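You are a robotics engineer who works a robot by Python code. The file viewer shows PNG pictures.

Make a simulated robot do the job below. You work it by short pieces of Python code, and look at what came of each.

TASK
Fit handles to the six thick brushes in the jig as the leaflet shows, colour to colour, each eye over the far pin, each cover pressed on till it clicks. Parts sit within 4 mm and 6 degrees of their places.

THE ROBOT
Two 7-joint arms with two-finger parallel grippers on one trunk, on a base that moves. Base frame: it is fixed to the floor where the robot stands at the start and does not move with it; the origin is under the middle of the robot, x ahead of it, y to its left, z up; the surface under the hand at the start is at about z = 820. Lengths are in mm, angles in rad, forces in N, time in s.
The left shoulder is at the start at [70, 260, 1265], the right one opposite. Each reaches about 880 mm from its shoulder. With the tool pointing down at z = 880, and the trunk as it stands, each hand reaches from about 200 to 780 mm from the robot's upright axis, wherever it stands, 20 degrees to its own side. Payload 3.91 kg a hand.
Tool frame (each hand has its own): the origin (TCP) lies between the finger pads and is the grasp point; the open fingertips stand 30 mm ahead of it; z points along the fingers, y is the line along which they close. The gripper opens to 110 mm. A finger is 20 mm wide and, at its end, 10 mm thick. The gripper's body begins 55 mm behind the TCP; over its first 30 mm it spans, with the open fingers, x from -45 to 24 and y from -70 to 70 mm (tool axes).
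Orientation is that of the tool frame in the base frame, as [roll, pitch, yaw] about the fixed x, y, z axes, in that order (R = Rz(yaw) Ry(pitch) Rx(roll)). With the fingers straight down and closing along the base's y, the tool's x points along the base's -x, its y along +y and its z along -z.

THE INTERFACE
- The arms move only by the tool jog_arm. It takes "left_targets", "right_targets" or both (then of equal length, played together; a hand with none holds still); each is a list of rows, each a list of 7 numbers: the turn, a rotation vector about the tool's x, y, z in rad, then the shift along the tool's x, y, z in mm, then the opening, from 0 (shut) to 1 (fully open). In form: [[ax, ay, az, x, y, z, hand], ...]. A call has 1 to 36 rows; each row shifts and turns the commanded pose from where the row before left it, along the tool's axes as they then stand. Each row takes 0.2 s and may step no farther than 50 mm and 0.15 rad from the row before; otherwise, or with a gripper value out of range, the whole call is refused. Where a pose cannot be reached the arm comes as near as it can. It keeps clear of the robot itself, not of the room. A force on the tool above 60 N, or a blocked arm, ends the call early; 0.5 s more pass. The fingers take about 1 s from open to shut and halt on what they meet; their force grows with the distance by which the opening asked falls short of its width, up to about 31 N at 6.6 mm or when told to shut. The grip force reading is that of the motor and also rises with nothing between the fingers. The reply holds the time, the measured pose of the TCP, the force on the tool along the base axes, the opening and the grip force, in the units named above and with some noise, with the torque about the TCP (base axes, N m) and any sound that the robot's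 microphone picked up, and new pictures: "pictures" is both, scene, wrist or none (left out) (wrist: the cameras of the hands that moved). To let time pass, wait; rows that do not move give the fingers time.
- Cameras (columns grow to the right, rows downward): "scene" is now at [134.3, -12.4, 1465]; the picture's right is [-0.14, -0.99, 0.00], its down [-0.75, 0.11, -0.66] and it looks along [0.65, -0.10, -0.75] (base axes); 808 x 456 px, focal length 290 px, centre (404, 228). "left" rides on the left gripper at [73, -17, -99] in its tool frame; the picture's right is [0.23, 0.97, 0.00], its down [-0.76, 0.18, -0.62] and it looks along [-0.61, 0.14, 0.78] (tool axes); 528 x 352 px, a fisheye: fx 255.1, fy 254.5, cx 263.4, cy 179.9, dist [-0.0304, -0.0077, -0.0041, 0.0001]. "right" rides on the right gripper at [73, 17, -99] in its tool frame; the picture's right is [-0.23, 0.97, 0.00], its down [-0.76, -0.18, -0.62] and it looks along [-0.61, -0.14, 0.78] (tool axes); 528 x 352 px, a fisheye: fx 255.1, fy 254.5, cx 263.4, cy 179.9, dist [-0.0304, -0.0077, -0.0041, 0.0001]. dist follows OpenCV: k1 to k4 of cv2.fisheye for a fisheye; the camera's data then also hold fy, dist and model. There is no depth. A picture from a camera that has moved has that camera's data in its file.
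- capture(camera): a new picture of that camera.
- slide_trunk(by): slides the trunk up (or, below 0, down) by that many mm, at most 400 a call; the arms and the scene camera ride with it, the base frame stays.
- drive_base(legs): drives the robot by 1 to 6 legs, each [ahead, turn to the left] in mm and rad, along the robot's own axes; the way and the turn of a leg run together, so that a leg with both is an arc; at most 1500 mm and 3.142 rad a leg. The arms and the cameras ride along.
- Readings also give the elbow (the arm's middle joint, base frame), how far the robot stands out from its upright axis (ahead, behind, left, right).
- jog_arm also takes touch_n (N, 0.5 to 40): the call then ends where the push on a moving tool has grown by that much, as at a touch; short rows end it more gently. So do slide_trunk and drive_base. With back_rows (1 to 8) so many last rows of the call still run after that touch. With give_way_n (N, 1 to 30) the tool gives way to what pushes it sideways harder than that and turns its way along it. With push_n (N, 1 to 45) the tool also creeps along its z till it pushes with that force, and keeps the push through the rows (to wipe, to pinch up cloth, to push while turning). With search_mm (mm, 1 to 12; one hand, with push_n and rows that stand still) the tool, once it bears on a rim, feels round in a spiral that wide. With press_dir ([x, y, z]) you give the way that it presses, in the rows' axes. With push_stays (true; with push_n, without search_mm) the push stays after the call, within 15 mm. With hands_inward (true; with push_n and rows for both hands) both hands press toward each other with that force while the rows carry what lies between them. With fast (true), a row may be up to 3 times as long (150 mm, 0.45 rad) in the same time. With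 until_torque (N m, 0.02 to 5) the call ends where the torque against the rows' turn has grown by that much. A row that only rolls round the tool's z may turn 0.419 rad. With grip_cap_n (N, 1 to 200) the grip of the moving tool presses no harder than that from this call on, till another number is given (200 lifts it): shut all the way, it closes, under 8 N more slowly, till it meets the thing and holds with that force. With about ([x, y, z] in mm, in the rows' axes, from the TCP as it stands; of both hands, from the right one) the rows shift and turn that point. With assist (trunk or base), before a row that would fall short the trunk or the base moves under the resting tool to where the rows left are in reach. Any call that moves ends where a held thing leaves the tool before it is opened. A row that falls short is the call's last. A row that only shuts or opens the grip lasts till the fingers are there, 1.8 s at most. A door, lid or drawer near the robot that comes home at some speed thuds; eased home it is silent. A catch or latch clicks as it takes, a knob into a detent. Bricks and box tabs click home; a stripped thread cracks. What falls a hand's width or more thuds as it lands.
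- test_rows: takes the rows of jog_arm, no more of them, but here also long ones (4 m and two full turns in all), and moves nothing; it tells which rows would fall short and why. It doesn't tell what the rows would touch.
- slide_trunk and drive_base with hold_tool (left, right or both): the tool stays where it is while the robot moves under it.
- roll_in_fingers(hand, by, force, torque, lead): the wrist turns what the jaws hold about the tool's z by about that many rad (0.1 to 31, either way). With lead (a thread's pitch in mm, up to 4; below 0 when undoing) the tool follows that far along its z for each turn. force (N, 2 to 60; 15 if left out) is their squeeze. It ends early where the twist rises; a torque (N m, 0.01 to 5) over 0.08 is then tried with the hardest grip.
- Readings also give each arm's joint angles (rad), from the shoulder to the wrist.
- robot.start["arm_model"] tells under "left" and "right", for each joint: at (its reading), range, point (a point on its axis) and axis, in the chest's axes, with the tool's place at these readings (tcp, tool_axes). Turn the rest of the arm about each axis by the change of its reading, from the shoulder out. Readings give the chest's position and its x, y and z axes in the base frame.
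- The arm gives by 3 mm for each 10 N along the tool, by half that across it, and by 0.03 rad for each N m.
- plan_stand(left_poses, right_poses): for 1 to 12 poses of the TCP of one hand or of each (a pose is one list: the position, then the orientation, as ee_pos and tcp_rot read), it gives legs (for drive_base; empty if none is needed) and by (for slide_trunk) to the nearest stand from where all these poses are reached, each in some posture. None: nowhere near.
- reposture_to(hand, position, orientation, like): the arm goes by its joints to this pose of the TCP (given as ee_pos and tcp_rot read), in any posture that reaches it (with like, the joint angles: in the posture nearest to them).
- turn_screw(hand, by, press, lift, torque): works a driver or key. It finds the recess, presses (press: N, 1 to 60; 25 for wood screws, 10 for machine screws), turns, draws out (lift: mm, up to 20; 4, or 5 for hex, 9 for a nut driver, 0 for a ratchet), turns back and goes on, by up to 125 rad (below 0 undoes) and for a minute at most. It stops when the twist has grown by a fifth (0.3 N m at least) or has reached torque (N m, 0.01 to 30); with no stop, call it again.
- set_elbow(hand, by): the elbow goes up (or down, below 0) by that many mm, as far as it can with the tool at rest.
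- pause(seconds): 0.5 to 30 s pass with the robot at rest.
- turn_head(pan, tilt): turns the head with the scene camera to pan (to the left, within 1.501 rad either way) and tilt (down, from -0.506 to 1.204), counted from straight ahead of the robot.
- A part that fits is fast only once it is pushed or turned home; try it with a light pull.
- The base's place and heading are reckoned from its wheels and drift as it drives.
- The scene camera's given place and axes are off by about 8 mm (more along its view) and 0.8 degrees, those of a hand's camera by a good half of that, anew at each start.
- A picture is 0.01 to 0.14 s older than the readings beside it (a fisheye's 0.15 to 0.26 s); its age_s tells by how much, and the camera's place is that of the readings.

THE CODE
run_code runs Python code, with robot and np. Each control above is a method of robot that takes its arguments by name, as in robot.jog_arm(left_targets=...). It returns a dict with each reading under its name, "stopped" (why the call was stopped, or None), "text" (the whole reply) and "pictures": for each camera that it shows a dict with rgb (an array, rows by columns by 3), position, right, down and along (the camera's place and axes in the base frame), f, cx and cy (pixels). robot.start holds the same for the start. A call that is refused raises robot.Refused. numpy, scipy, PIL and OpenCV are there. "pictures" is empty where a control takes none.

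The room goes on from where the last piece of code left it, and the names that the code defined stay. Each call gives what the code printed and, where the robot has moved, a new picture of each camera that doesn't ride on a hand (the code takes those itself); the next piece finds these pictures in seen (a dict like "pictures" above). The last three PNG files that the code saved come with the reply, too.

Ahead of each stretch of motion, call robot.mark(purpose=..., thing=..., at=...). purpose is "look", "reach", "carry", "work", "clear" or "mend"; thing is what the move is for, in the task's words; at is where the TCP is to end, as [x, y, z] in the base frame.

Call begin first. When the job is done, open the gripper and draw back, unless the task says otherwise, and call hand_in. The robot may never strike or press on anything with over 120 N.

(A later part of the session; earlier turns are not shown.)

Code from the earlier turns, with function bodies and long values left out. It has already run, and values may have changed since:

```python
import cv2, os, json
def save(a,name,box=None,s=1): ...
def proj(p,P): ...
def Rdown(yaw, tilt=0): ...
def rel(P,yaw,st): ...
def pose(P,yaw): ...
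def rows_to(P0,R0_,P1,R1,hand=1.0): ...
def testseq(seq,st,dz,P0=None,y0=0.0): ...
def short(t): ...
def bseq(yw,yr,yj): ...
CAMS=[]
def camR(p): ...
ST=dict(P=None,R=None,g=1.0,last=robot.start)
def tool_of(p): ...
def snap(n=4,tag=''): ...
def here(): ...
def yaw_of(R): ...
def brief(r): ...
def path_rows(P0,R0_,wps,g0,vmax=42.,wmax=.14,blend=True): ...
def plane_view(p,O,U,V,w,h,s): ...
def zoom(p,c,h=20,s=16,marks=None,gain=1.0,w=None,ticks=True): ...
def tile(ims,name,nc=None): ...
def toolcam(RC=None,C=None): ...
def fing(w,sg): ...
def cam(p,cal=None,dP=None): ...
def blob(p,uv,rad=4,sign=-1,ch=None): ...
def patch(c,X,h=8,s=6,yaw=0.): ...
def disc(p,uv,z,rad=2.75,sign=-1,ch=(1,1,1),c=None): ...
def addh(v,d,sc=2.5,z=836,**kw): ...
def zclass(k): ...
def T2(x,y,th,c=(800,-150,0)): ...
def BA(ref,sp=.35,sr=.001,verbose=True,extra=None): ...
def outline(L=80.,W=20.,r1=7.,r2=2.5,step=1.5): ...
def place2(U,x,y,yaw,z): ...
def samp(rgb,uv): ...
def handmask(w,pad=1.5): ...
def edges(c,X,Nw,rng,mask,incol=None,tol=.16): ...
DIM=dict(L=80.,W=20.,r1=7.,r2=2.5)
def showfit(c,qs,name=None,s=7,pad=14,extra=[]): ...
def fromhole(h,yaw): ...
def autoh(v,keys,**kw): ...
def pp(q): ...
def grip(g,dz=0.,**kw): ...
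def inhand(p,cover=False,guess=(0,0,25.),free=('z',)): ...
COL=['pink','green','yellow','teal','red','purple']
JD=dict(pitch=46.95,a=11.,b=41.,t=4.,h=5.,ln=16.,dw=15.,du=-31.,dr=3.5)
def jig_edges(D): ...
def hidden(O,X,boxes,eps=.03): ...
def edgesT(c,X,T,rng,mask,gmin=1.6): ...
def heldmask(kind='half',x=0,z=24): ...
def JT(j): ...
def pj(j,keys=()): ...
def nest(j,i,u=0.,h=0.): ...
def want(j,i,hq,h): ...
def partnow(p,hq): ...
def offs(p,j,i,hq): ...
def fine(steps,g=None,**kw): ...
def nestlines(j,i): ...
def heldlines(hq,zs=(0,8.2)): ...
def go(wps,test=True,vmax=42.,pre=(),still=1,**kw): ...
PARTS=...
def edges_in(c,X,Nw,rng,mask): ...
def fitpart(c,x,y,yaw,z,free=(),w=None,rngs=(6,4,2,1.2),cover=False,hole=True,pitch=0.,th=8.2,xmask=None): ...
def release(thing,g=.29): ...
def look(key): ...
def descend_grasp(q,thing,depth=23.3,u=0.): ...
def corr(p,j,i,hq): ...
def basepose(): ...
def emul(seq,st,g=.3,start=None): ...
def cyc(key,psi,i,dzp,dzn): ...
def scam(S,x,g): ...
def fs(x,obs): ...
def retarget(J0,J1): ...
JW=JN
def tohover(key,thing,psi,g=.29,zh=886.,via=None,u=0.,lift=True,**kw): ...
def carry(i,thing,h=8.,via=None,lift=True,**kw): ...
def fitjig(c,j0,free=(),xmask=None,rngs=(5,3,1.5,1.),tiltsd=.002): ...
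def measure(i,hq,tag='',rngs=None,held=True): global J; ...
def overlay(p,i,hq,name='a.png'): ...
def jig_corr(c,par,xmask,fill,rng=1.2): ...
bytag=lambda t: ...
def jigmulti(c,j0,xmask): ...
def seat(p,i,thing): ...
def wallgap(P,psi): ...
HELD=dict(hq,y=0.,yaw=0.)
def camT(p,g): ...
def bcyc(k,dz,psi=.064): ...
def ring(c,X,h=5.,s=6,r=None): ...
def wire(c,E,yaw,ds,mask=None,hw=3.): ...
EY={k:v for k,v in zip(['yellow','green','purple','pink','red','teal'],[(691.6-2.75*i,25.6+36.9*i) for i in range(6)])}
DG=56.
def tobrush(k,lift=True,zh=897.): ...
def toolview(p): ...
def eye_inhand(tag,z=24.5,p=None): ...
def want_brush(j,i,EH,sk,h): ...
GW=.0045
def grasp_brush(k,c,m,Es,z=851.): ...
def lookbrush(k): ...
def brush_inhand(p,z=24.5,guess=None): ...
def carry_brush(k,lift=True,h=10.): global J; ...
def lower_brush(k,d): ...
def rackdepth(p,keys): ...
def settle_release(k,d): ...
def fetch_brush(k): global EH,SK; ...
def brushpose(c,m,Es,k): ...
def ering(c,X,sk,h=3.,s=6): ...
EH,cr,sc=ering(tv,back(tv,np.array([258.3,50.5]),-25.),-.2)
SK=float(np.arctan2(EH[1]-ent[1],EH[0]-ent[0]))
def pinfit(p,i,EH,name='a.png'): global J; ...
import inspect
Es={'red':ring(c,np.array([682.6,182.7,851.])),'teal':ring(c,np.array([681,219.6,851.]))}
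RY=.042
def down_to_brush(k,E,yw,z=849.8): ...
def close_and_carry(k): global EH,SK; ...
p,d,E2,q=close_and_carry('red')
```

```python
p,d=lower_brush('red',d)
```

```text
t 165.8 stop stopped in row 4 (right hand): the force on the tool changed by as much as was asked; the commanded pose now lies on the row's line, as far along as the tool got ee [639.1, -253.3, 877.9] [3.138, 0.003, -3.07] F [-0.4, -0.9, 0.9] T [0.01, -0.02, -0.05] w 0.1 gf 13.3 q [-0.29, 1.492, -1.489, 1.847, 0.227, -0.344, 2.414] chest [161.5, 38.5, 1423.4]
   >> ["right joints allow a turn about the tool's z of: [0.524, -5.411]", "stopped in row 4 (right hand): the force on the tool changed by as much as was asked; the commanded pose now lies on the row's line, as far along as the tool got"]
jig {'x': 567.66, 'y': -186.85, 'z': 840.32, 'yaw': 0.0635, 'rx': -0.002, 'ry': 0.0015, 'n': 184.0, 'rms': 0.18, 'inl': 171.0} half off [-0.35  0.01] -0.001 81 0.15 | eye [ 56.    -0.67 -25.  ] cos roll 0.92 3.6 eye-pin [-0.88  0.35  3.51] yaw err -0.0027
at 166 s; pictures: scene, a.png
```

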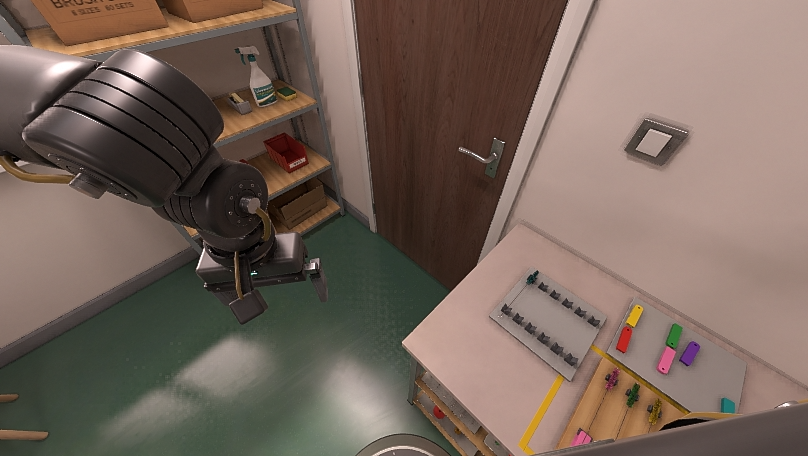

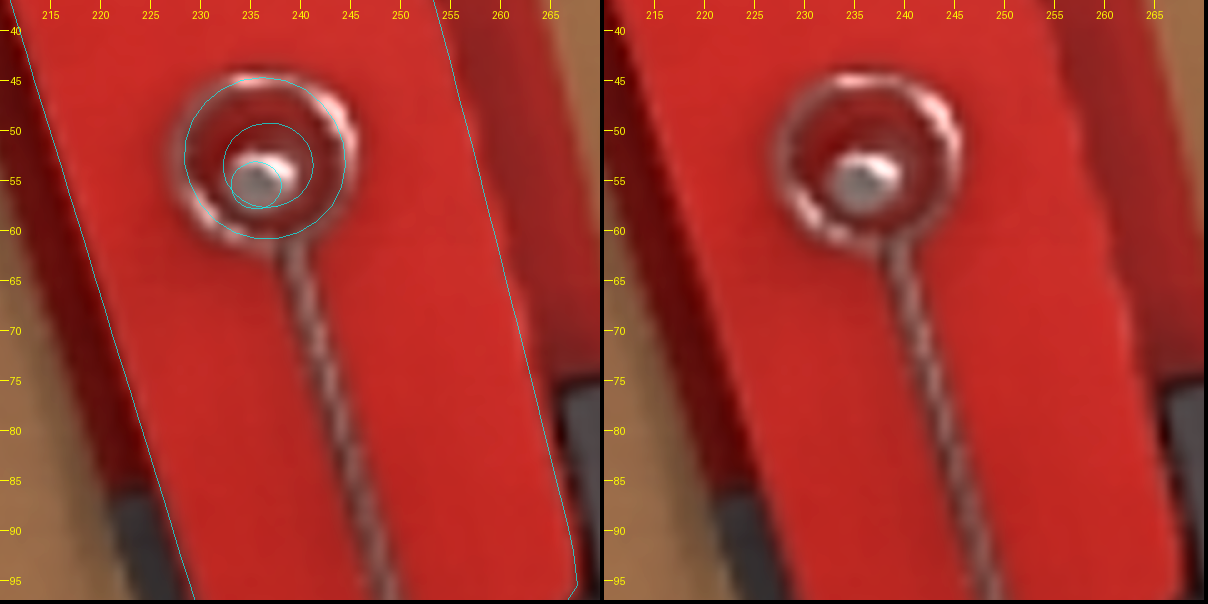

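```python
p=settle_release('red',d)
```

```text
t 166.5 stop None ee [639.4, -253.3, 877.6] [3.138, 0.003, -3.07] F [0.1, -0.1, -0.2] T [0.02, -0.02, -0.03] w 17.5 gf 0.0 q [-0.288, 1.492, -1.487, 1.845, 0.225, -0.342, 2.416] chest [161.5, 38.6, 1423.5]
   >> ["right joints allow a turn about the tool's z of: [0.524, -5.411]"]
at 167 s; pictures: scene, b.png
```

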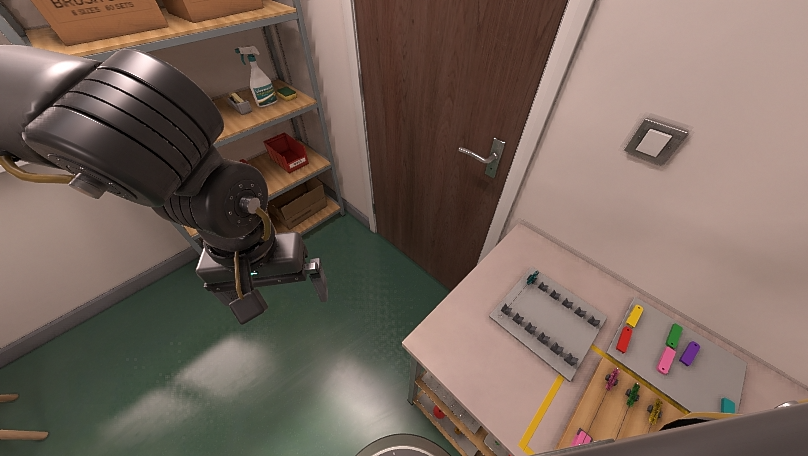

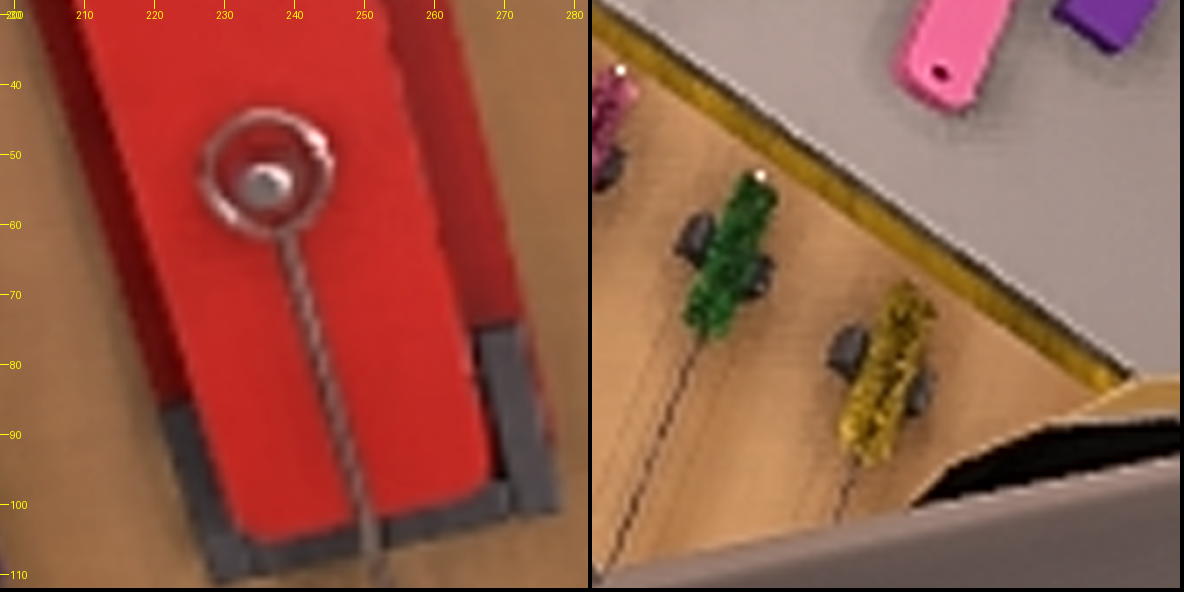

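```python
r=tobrush('teal'); assert r and not r['stopped']
p,c,m,Es=lookbrush('teal'); assert Es['teal'][1]>1.8
E=Es['teal'][0]; w=wire(c,E,RY,[10,14,18,46,50,55,60,65,70],m,hw=1.5); print(w.round(2).tolist())
ok=np.abs(w[:,1])<1.2; a=np.polyfit(np.r_[0,w[ok,0]],np.r_[0,w[ok,1]],1); print(a); assert abs(a[0])<.02
p,E2,w=down_to_brush('teal',E,RY+a[0]*.7)
```

```text
t 169.9 stop None ee [737.3, 222.2, 895.7] [-3.141, -0.001, -3.097] F [0.6, 0.0, 0.2] T [-0.01, 0.02, -0.02] w 17.5 gf 0.1 q [0.712, 0.773, -1.012, 1.393, -1.34, -0.538, 2.908] chest [163.5, 38.9, 1422.6]
   >> ["right joints allow a turn about the tool's z of: [0.175, -6.283]"]
   cam-derived [736.7 222.5 895.6] 0.0448 zaxis [-2.6e-03  4.0e-04 -1.0e+00] rows 15
   teal [680.33 219.93 851.  ] 3.43
[[10.0, -0.3, 47.41], [14.0, -0.3, 41.91], [18.0, -0.2, 32.62], [46.0, 0.1, 35.46], [50.0, 0.1, 28.05], [55.0, 0.1, 27.25], [60.0, 0.2, 34.48], [65.0, 0.2, 52.11], [70.0, 0.2, 53.63]]
[ 0.00664576 -0.24785555]
t 170.8 stop None ee [737.7, 222.3, 874.0] [3.142, -0.003, -3.098] F [0.2, 0.0, 0.3] T [0.02, -0.02, 0.0] w 17.5 gf 0.0 q [0.689, 0.752, -1.023, 1.326, -1.272, -0.541, 2.84] chest [162.8, 39.6, 1422.5]
   >> ["right joints allow a turn about the tool's z of: [0.175, -6.283]"]
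[ 57.5   -1.83 -23.3 ] 2.687920093536377 [[10.0, -0.2, 52.3], [14.0, -0.3, 45.72], [18.0, -0.2, 32.1], [42.0, 1.4, 15.61], [46.0, 1.4, 9.61], [50.0, 0.4, 12.58], [55.0, 0.2, 20.32], [60.0, 0.1, 36.97], [65.0, -0.0, 48.57]]
at 171 s; pictures: scene, b.png
```

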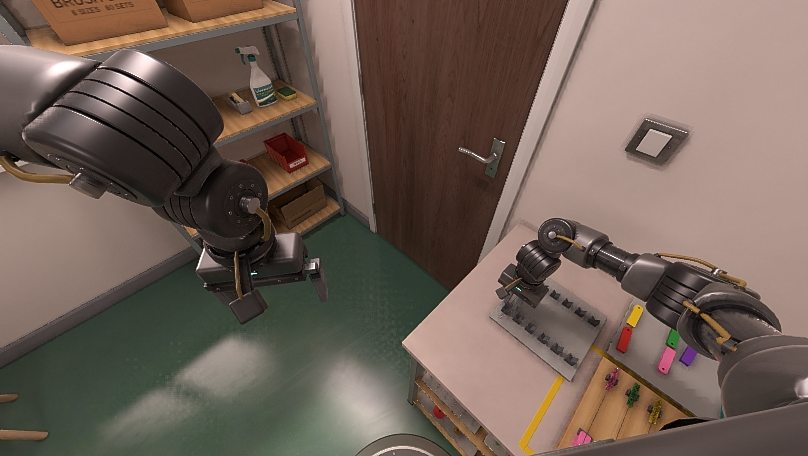

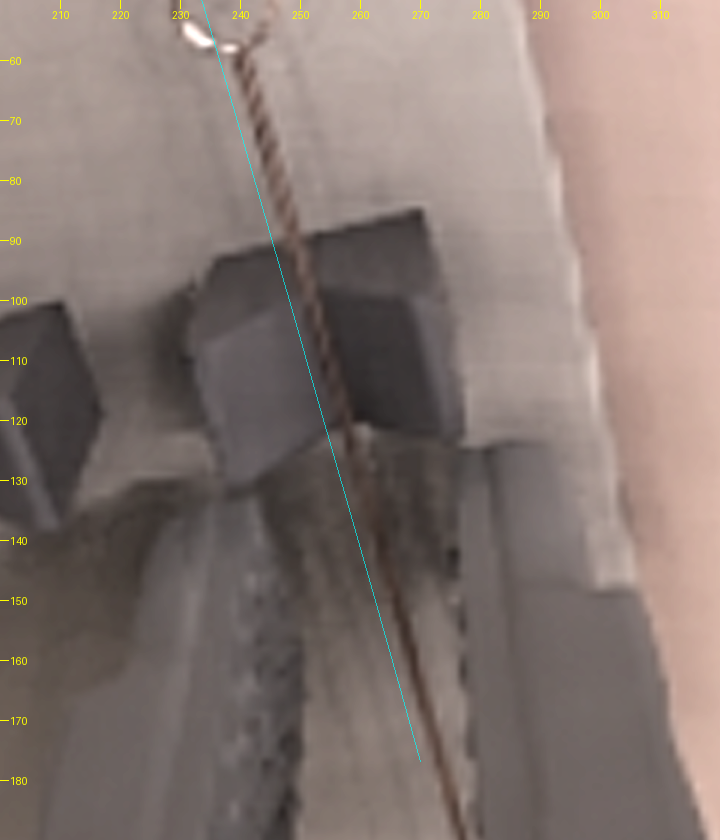

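```python
P,R=here(); dd=R@np.array([0,1.7,0])
robot.mark(purpose='reach',thing='teal brush',at=(P+dd).tolist())
fine([(dd[0],dd[1],0,0,.11),(0,0,0,0,GW)])
def held_and_carry(k):
    global EH,SK
    p=snap(8,'held brush '+k); EH,SK=brush_inhand(p,z=25.)
    save(zoom(p,(250,95),55,6,[proj(toolview(p),EH)],1.3,60),'b.png')
    assert abs(SK)<.04 and abs(EH[0]-DG)<4
    del EY[k]
    p=carry_brush(k,h=11.5); assert p
    return (p,)+pinfit(p,COL.index(k),EH)
p,d,E2,q=held_and_carry('teal')
```

```text
t 171.9 stop None ee [736.0, 223.2, 874.1] [-3.14, -0.001, -3.097] F [1.2, -1.3, 0.3] T [0.0, 0.01, 0.01] w 0.2 gf 20.7 q [0.691, 0.747, -1.025, 1.321, -1.274, -0.545, 2.84] chest [162.8, 39.2, 1422.5]
   >> ["right joints allow a turn about the tool's z of: [0.175, -6.283]"]
eye [ 56.5   -0.33 -25.  ] 2.8 skew -0.006 wire [-0.2 -0.1 -0.   0.3  1.9 -3. ] [-0.048  0.896]
t 175.5 stop None ee [636.8, -206.7, 884.2] [-3.138, 0.002, -3.073] F [0.6, -0.6, -0.6] T [-0.03, 0.0, 0.03] w 0.2 gf 20.4 q [-0.389, 1.503, -1.227, 1.95, 0.052, -0.447, 2.456] chest [162.8, 39.7, 1422.1]
   >> ["right joints allow a turn about the tool's z of: [0.524, -5.411]"]
   cam-derived [ 638.9 -205.3  883.8] 0.0678 zaxis [ 0.0057 -0.003  -1.    ] rows 16
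jig {'x': 568.35, 'y': -186.07, 'z': 839.61, 'yaw': 0.063, 'rx': -0.0007, 'ry': 0.0003, 'n': 217.0, 'rms': 0.19, 'inl': 181.0} half off [-0.25 -0.4 ] -0.002 79 0.14 | eye [ 56.5  -0.5 -25. ] cos roll 0.92 3.7 eye-pin [ 1.04  0.48 10.63] yaw err -0.001
at 176 s; pictures: scene, b.png, a.png
```

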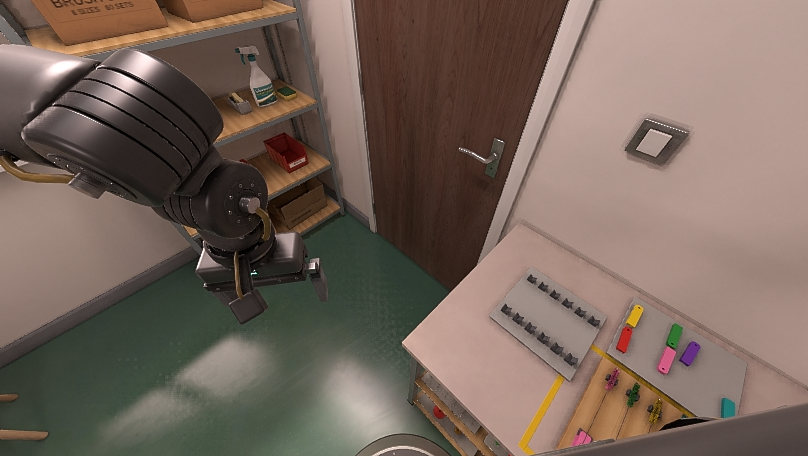

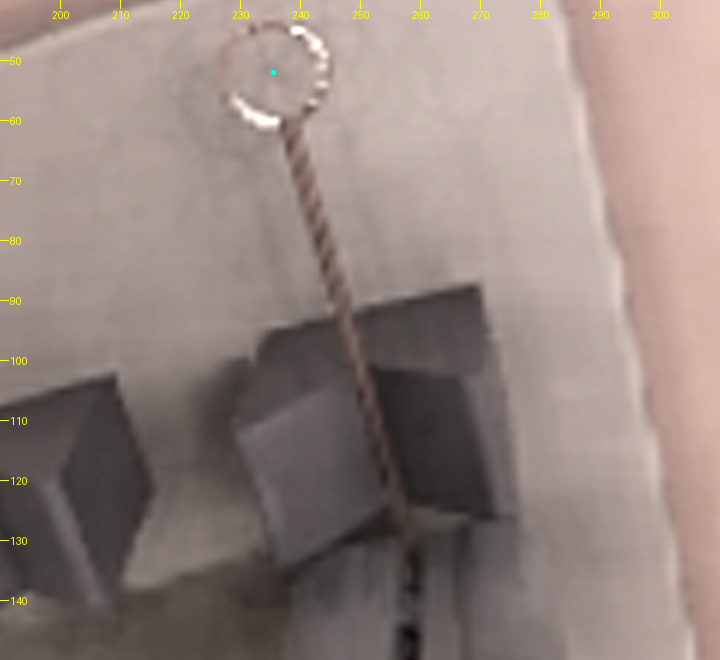

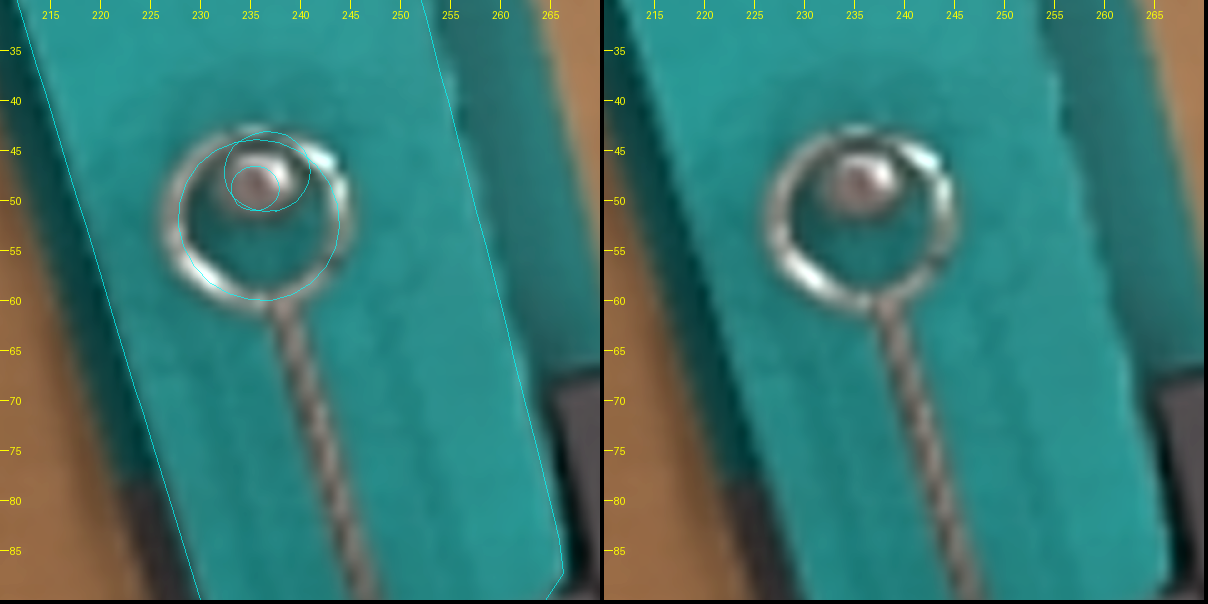

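```python
p,d=lower_brush('teal',d)
```

```text
t 177.0 stop stopped in row 4 (right hand): the force on the tool changed by as much as was asked; the commanded pose now lies on the row's line, as far along as the tool got ee [636.6, -205.2, 876.1] [-3.139, 0.003, -3.073] F [0.3, -0.8, -0.7] T [-0.01, -0.01, 0.02] w 0.2 gf 20.6 q [-0.386, 1.482, -1.223, 1.929, 0.044, -0.445, 2.452] chest [163.0, 39.2, 1422.1]
   >> ["right joints allow a turn about the tool's z of: [0.524, -5.411]", "stopped in row 4 (right hand): the force on the tool changed by as much as was asked; the commanded pose now lies on the row's line, as far along as the tool got"]
jig {'x': 567.49, 'y': -186.81, 'z': 838.56, 'yaw': 0.0648, 'rx': -0.0005, 'ry': 0.001, 'n': 219.0, 'rms': 0.19, 'inl': 182.0} half off [-0.33 -0.22] -0.002 79 0.17 | eye [ 56.67  -0.5  -25.  ] cos roll 0.92 3.2 eye-pin [-0.17  0.29  3.38] yaw err -0.0019
at 177 s; pictures: scene, a.png
```

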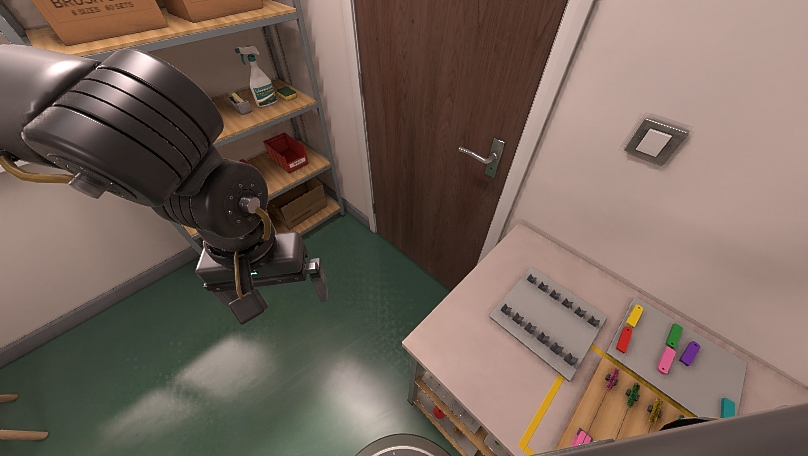

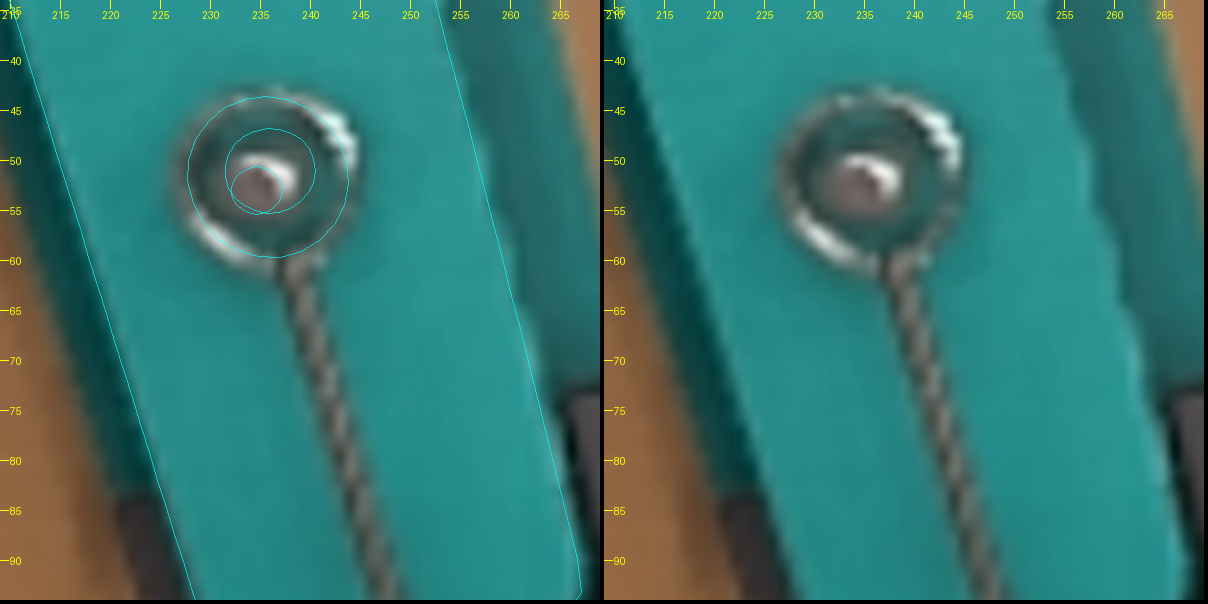

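```python
p=settle_release('teal',d)
save(cv2.resize(p['rgb'],None,fx=2.4,fy=2.4,interpolation=cv2.INTER_CUBIC),'a.png')
```

```text
t 177.5 stop None ee [636.9, -205.3, 875.8] [-3.139, 0.003, -3.073] F [0.0, -1.2, 0.3] T [-0.01, 0.01, -0.03] w 17.2 gf 0.1 q [-0.386, 1.482, -1.223, 1.927, 0.044, -0.443, 2.452] chest [163.0, 39.2, 1422.1]
   >> ["right joints allow a turn about the tool's z of: [0.524, -5.411]"]
at 178 s; pictures: scene, b.png, a.png
```

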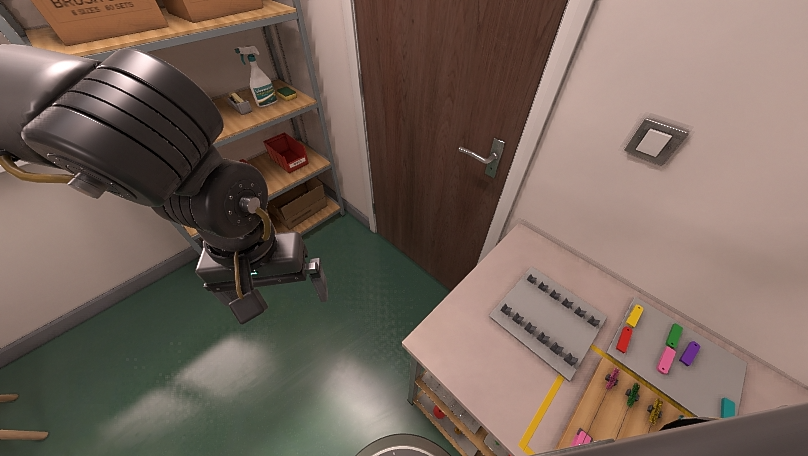

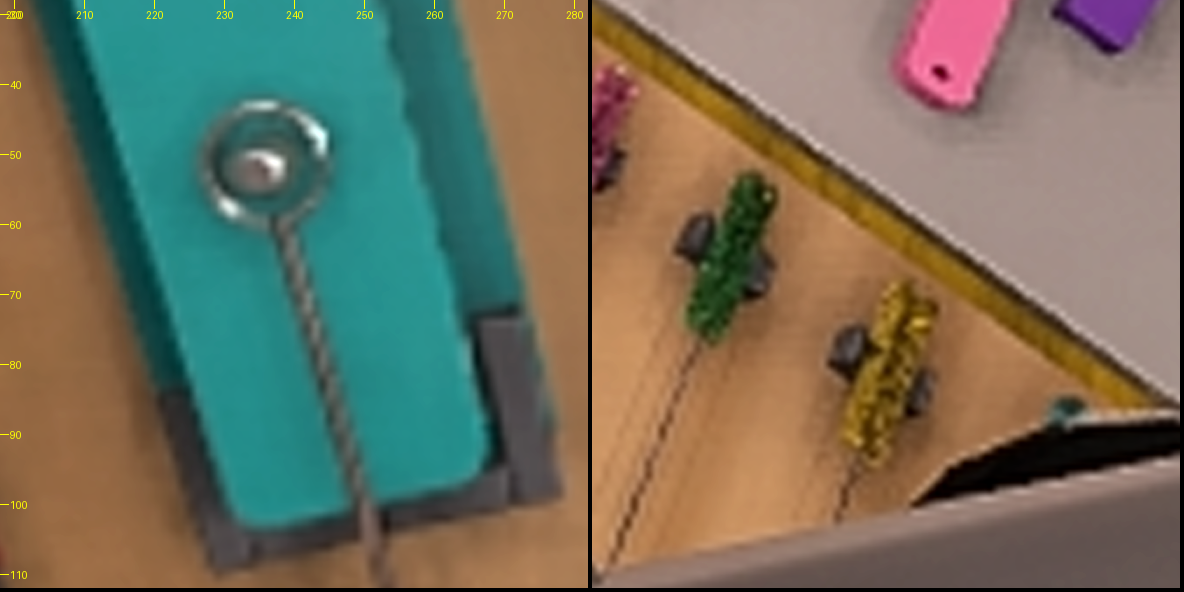

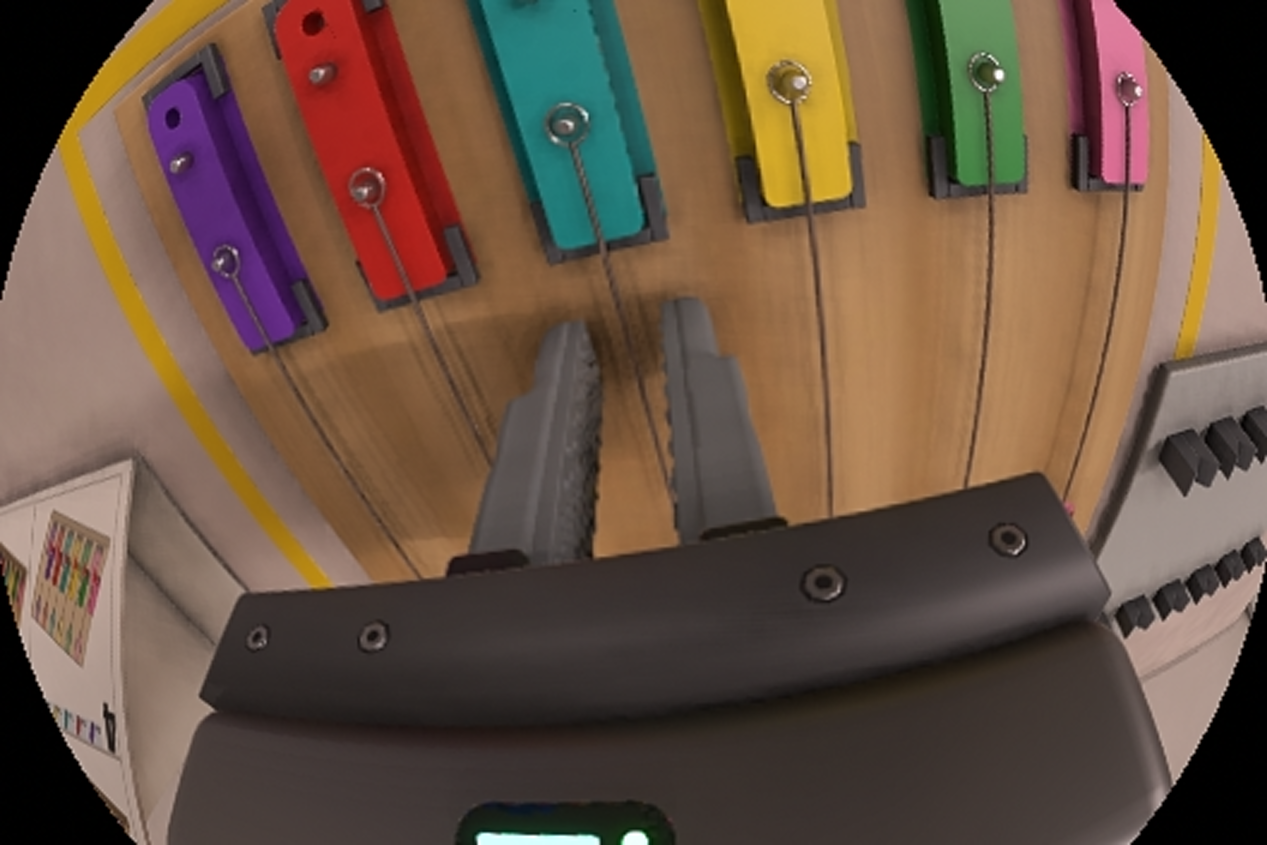

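```python
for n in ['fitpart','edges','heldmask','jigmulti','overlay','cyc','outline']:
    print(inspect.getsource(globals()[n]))
print(HELD)
for k in ['redC','purpleC','yellowC','tealC','pinkC','greenC']:
    x,y,yw=PARTS[k]; psi=(yw+np.pi+1)%(2*np.pi)-1; i=COL.index(k[:-1]); N=nest(JW,i,0,8.2+8.2+24)
    for dz in (0,-30,-57,-75):
        mid=np.array([(x+N[0])/2,(y+N[1])/2,905])
        t=emul([(np.array([x,y,900.]),psi,dz),(np.array([x,y,860.]),psi,dz),(np.array([x,y,900.]),psi,dz),(mid,(psi+3.2)/2,dz),(N+[0,0,30],np.pi+.064,dz),(N-[0,0,8],np.pi+.064,dz)],basepose())
        print(k,round(psi,2),dz,t[:200])
```

```text
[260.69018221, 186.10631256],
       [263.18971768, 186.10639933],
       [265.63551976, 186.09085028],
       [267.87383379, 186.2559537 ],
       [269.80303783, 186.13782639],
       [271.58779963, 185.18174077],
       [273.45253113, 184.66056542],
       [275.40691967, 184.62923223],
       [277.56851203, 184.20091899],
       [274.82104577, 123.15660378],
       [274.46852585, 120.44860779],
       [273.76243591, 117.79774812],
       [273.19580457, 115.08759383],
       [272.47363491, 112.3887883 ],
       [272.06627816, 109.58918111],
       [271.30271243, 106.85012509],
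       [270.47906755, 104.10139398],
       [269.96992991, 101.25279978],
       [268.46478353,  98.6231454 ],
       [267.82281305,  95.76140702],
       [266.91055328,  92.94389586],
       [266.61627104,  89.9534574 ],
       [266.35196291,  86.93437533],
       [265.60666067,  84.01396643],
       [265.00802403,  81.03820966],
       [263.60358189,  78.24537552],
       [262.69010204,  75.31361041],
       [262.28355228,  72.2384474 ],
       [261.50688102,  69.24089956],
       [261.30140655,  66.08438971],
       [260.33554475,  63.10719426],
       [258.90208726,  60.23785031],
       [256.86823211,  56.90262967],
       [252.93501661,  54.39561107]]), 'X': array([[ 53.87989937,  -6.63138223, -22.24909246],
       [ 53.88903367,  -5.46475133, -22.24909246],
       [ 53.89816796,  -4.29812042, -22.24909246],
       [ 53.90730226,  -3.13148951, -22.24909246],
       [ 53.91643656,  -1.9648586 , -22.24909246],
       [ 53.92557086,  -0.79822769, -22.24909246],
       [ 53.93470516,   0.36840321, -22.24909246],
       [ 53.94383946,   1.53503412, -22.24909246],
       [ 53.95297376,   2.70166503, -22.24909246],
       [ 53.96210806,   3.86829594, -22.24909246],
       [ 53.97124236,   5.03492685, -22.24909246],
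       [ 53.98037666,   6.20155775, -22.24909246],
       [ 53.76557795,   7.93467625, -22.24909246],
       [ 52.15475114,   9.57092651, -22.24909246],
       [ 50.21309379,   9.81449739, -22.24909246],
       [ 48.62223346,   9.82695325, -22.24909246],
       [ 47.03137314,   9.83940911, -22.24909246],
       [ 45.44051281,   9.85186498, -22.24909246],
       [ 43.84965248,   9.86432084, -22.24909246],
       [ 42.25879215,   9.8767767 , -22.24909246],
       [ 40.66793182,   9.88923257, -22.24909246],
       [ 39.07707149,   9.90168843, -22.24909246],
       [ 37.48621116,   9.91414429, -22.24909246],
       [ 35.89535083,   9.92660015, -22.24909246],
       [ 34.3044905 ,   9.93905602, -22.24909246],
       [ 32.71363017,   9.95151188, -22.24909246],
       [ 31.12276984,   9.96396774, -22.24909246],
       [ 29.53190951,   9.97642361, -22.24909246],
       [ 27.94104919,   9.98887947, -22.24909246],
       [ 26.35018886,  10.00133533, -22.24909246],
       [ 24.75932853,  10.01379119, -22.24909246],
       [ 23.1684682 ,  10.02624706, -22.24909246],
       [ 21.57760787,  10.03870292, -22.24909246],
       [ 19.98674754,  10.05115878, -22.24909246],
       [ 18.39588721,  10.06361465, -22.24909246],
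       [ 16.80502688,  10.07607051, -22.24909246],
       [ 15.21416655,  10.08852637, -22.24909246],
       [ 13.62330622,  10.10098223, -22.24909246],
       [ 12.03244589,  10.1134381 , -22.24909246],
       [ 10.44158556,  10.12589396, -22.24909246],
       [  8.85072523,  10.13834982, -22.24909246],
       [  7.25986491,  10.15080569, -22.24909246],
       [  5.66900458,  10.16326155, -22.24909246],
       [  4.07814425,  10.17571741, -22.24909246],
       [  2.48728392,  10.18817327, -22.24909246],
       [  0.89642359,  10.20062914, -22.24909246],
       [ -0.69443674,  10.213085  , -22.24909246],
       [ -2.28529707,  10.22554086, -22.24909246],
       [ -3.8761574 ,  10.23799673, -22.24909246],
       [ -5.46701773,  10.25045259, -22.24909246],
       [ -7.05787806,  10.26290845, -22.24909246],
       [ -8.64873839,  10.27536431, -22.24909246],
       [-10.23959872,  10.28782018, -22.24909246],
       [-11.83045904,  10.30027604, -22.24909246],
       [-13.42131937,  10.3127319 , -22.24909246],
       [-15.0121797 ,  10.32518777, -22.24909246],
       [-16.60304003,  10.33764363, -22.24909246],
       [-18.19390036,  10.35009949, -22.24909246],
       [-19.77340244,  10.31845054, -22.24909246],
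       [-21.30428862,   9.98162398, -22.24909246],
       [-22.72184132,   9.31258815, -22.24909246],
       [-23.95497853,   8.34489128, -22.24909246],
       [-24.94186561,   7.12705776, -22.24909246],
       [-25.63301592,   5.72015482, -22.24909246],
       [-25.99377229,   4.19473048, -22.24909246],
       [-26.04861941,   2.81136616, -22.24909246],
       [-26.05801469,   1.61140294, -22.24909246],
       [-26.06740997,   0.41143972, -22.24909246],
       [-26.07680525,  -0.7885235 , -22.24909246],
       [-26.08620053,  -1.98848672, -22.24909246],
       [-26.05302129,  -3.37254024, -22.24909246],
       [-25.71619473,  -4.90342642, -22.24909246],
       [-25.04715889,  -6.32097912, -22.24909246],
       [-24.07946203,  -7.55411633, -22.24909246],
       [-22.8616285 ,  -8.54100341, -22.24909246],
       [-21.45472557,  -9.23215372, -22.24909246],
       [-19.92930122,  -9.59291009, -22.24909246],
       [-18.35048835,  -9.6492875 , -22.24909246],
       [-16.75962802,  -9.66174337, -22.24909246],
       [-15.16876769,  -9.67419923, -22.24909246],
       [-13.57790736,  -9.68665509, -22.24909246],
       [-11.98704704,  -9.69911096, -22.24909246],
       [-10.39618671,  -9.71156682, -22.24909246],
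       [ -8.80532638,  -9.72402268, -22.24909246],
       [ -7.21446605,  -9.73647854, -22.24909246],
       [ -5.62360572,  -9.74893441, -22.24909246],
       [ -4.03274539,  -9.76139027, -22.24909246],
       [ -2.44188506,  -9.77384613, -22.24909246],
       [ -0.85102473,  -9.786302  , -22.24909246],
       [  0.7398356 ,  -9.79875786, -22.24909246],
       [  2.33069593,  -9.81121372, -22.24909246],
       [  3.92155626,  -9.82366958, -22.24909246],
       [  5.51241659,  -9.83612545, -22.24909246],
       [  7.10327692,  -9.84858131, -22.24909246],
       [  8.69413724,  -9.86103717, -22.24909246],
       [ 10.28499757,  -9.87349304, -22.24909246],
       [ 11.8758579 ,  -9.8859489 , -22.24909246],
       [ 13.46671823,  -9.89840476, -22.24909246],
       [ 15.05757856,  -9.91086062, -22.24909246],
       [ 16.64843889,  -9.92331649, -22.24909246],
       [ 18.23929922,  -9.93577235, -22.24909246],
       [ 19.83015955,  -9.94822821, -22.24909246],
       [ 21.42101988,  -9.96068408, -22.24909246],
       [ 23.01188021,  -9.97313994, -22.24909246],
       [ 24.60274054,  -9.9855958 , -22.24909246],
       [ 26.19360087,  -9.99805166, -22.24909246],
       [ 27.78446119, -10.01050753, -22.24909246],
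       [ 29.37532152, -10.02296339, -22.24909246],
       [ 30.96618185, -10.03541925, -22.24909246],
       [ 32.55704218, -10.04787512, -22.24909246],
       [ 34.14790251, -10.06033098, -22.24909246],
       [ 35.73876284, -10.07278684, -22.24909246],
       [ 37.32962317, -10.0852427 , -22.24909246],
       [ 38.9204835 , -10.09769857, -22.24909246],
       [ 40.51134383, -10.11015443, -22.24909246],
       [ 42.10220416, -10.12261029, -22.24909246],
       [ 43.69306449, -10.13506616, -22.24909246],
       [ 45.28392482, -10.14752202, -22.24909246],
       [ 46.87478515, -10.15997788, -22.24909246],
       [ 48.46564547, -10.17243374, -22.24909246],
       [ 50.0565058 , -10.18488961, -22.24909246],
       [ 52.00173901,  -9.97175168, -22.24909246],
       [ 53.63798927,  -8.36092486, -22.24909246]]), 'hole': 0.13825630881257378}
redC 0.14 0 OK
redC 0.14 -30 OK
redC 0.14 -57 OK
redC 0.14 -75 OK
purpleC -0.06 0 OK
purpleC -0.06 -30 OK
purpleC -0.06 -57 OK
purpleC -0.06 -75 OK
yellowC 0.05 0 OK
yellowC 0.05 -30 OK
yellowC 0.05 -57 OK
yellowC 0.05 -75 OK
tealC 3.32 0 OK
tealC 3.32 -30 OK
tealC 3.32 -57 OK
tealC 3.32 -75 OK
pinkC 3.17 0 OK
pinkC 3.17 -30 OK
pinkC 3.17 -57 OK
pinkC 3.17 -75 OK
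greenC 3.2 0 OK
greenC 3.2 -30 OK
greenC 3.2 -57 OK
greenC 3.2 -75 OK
at 178 s; pictures: scene
```

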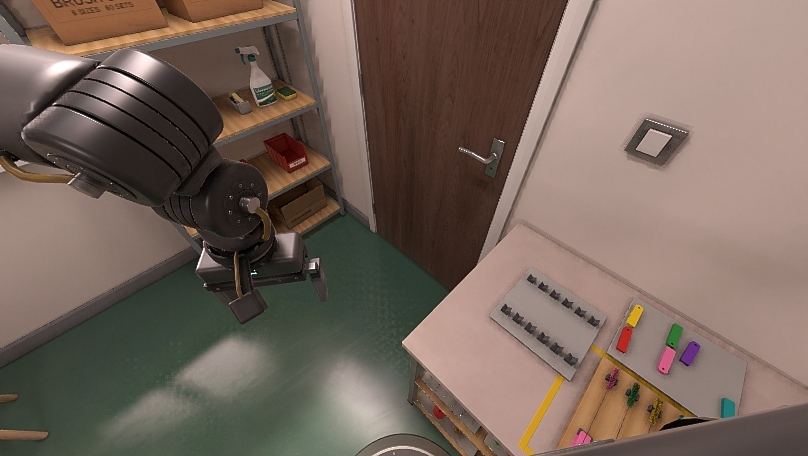

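```python
HO={}
for q_ in CAMS:
    if 'brush released' in q_['tag'] or 'brush down' in q_['tag'] or 'over pin' in q_['tag']:
        k=[c_ for c_ in COL if c_ in q_['tag']]
        if not k: print('skip',q_['id'],q_['tag']); continue
        i=COL.index(k[0]); c=cam(q_); j=jigmulti(c,dict(JW),None); N=nest(j,i)
        wm=np.zeros((352,528),np.uint8); cv2.line(wm,tuple(np.round(proj(c,nest(j,i,12,9))).astype(int)),tuple(np.round(proj(c,nest(j,i,60,9))).astype(int)),1,6); wm=wm.astype(bool)
        f_=fitpart(c,N[0],N[1],j['yaw'],N[2]+8.2,hole=False,xmask=wm,rngs=(3,2,1.2,1.2)); R,t=JT(j); o=R.T@(np.array([f_['x'],f_['y'],N[2]])-N)
        print(q_['id'],q_['tag'],o[:2].round(2),round(f_['yaw']-j['yaw'],4),f_['n'],round(f_['rms'],2),'jig',j['inl'],j['n'],round(j['rms'],2))
        HO.setdefault(i,[]).append([o[0],o[1],f_['yaw']-j['yaw']])
HOL=HO; HO={i:np.median(v[-2:],axis=0) for i,v in HOL.items()}; print({COL[i]:v.round(3).tolist() for i,v in HO.items()}); print(JD,DIM)
```

```text
numpy/_core/fromnumeric.py:3860: RuntimeWarning: Mean of empty slice.
  return _methods._mean(a, axis=axis, dtype=dtype,
numpy/_core/_methods.py:144: RuntimeWarning: invalid value encountered in scalar divide
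  ret = ret.dtype.type(ret / rcount)
26 hover pinkB [0. 0.] 0.0 0 nan jig 0 0 nan
28 over pink nest [0.18 1.07] 0.0146 41 0.19 jig 136 191 0.33
29 over pink nest [0.28 0.9 ] 0.0217 43 0.2 jig 135 191 0.35
45 yellow brush over pin [-0.18 -0.45] 0.006 90 0.19 jig 206 249 0.22
47 yellow brush down [-0.43 -0.26] 0.0069 94 0.18 jig 219 255 0.22
48 yellow brush released [-0.43 -0.61] 0.0044 94 0.23 jig 219 254 0.22
52 green brush over pin [-0.39 -0.01] -0.0083 81 0.13 jig 225 259 0.25
53 green brush down [-0.41 -0.6 ] 0.0015 81 0.16 jig 219 256 0.22
54 green brush released [-0.38 -0.57] 0.0017 81 0.15 jig 224 260 0.25
57 purple brush over pin [ 0.52 -0.58] 0.0024 80 0.16 jig 140 153 0.2
58 purple brush down [ 0.52 -0.62] 0.0006 81 0.18 jig 136 147 0.2
59 purple brush down [ 0.56 -0.62] 0.0018 79 0.12 jig 135 145 0.17
60 purple brush released [ 0.54 -0.58] 0.0009 79 0.19 jig 130 141 0.17
64 pink brush over pin [0.31 0.24] -0.0047 78 0.23 jig 177 220 0.26
66 pink brush down [0.19 0.02] -0.01 78 0.29 jig 161 200 0.28
67 pink brush released [0.29 0.54] 0.001 77 0.3 jig 169 199 0.23
71 red brush over pin [-0.42  0.21] -0.0012 81 0.16 jig 183 195 0.16
72 red brush down [-0.35  0.03] -0.001 81 0.15 jig 171 184 0.18
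73 red brush released [-0.31  0.05] -0.0018 81 0.15 jig 167 183 0.2
77 teal brush over pin [-0.29 -0.39] -0.002 78 0.15 jig 183 219 0.2
78 teal brush down [-0.36 -0.2 ] -0.0023 78 0.17 jig 182 219 0.19
79 teal brush released [-0.34 -0.2 ] -0.0024 79 0.15 jig 190 221 0.25
{'pink': [0.243, 0.283, -0.005], 'yellow': [-0.432, -0.436, 0.006], 'green': [-0.392, -0.584, 0.002], 'purple': [0.55, -0.597, 0.001], 'red': [-0.326, 0.038, -0.001], 'teal': [-0.353, -0.2, -0.002]}
{'pitch': 47.0, 'a': 10.715677200160119, 'b': 40.60690663422084, 't': 3.5956497474652513, 'h': 3.610947120535078, 'ln': 15.542246506651646, 'dw': 14.95307131230689, 'du': -30.66381597593634, 'dr': 3.5419710890521725} {'L': 80.0, 'W': 20.0, 'r1': 7.0, 'r2': 3.0}
at 178 s; pictures: none, as the robot has not moved
```

```python
p,q=tohover('redC','red cover',PARTS['redC'][2]+np.pi,grip_cap_n=200)
```

```text
wall gap 160.0
t 180.1 stop None ee [891.3, -38.9, 888.9] [3.138, -0.002, -3.002] F [0.4, 0.8, 0.3] T [0.01, 0.01, -0.01] w 31.1 gf 0.0 q [0.318, 1.208, -0.81, 1.169, -1.009, -0.138, 2.189] chest [161.8, 38.5, 1421.6]
   >> ["right joints allow a turn about the tool's z of: [0.873, -5.411]"]
   cam-derived [891.7 -40.2 888. ] 0.1362 zaxis [-0.003   0.0062 -1.    ] rows 11
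redC {'x': 887.24, 'y': -42.47, 'yaw': -3.004, 'z': 837.79, 'pitch': 0.0, 'th': 8.2, 'n': 122.0, 'rms': 0.13, 'hole': 0.14}
at 180 s; pictures: scene, a.png
```

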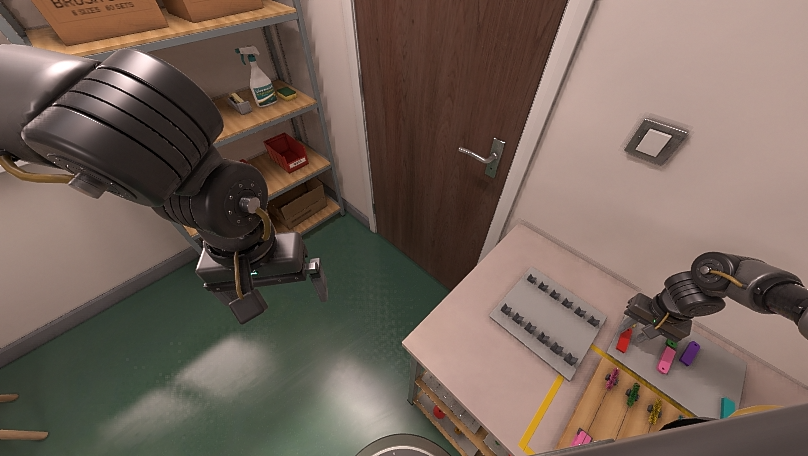

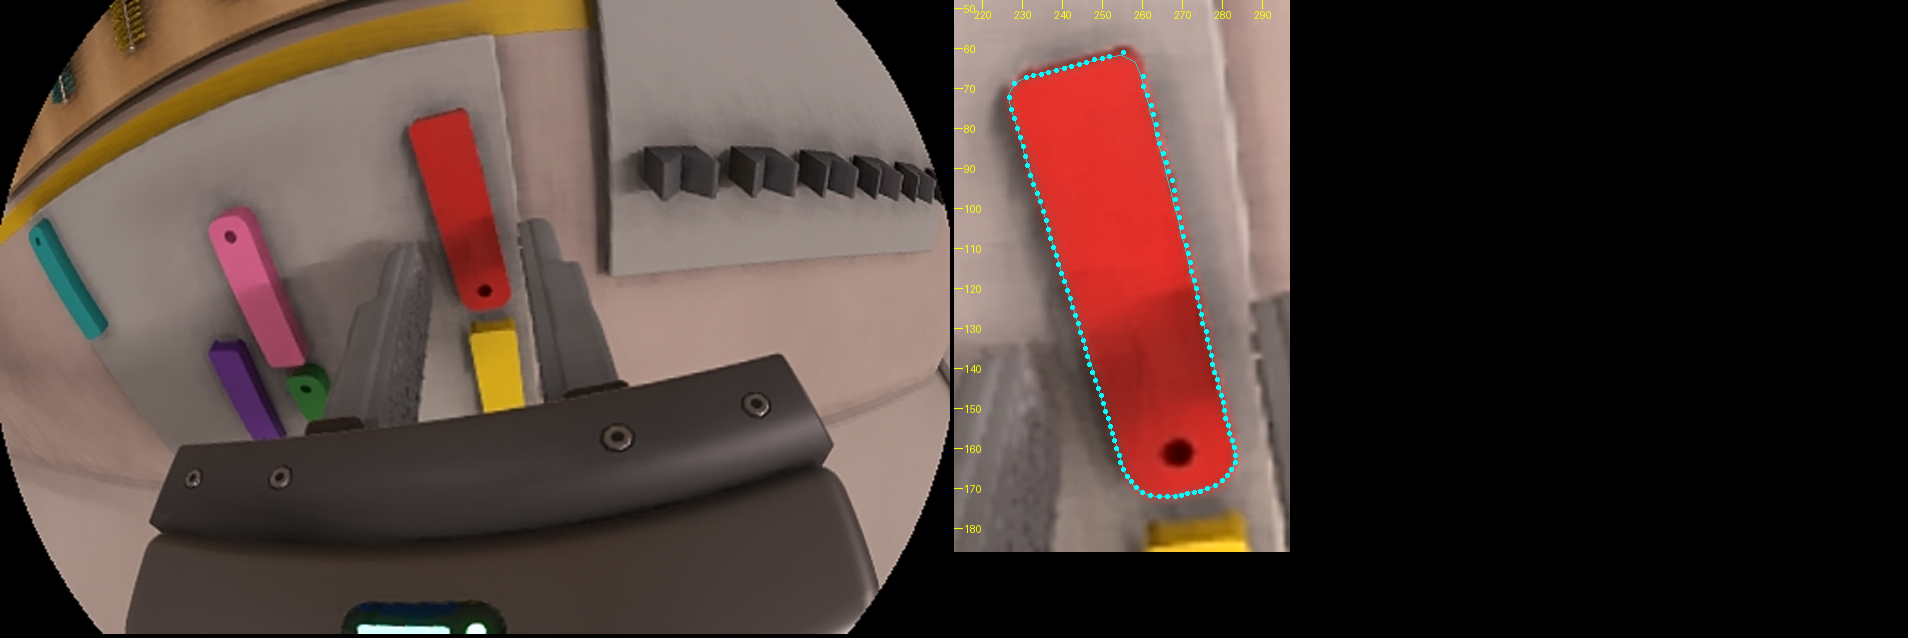

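```python
save(zoom(p,(272,180),22,18,[],1.3),'b.png')
def descend_grasp(q,thing,depth=23.3,u=0.):
    P,R=here(); W=np.array([q['x']+u*np.cos(q['yaw']),q['y']+u*np.sin(q['yaw']),q['z']+depth])
    dyaw=(q['yaw']+np.pi-yaw_of(R)+np.pi)%(2*np.pi)-np.pi; d=W-P
    robot.mark(purpose='reach',thing=thing,at=W.tolist()); g=ST['g']
    assert np.hypot(*d[:2])<9 and abs(dyaw)<.1
    st=[(d[0]*.75,d[1]*.75,d[2]*.4,dyaw,g),(d[0]*.25,d[1]*.25,d[2]*.42,0,g),(0,0,d[2]*.18,0,g)]
    fine(st+[(0,0,0,0,0.)])
    p=snap(6,'held '+thing); hq,c=inhand(p,guess=(-u,0,depth)); print('in hand',pp(hq)); return p,hq,c
p,hq,c=descend_grasp(q,'red cover',depth=23.8,u=-1.5)
tile([cv2.resize(p['rgb'],None,fx=1.8,fy=1.8,interpolation=cv2.INTER_CUBIC),showfit(c,[hq],None,4)],'a.png',2)
```

```text
t 181.7 stop None ee [887.7, -40.8, 860.4] [3.139, -0.002, -3.002] F [-0.2, 0.0, -0.2] T [0.0, 0.01, -0.02] w 19.2 gf 31.1 q [0.309, 1.154, -0.826, 1.084, -0.963, -0.134, 2.136] chest [161.7, 38.3, 1421.6]
   >> ["right joints allow a turn about the tool's z of: [5.585, -5.585]"]
in hand {'x': 0.96, 'y': 0.08, 'yaw': 0.0032, 'z': -23.11, 'pitch': 0.0, 'th': 8.3, 'n': 70.0, 'rms': 0.12, 'hole': 0.08}
at 182 s; pictures: scene, b.png, a.png
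```

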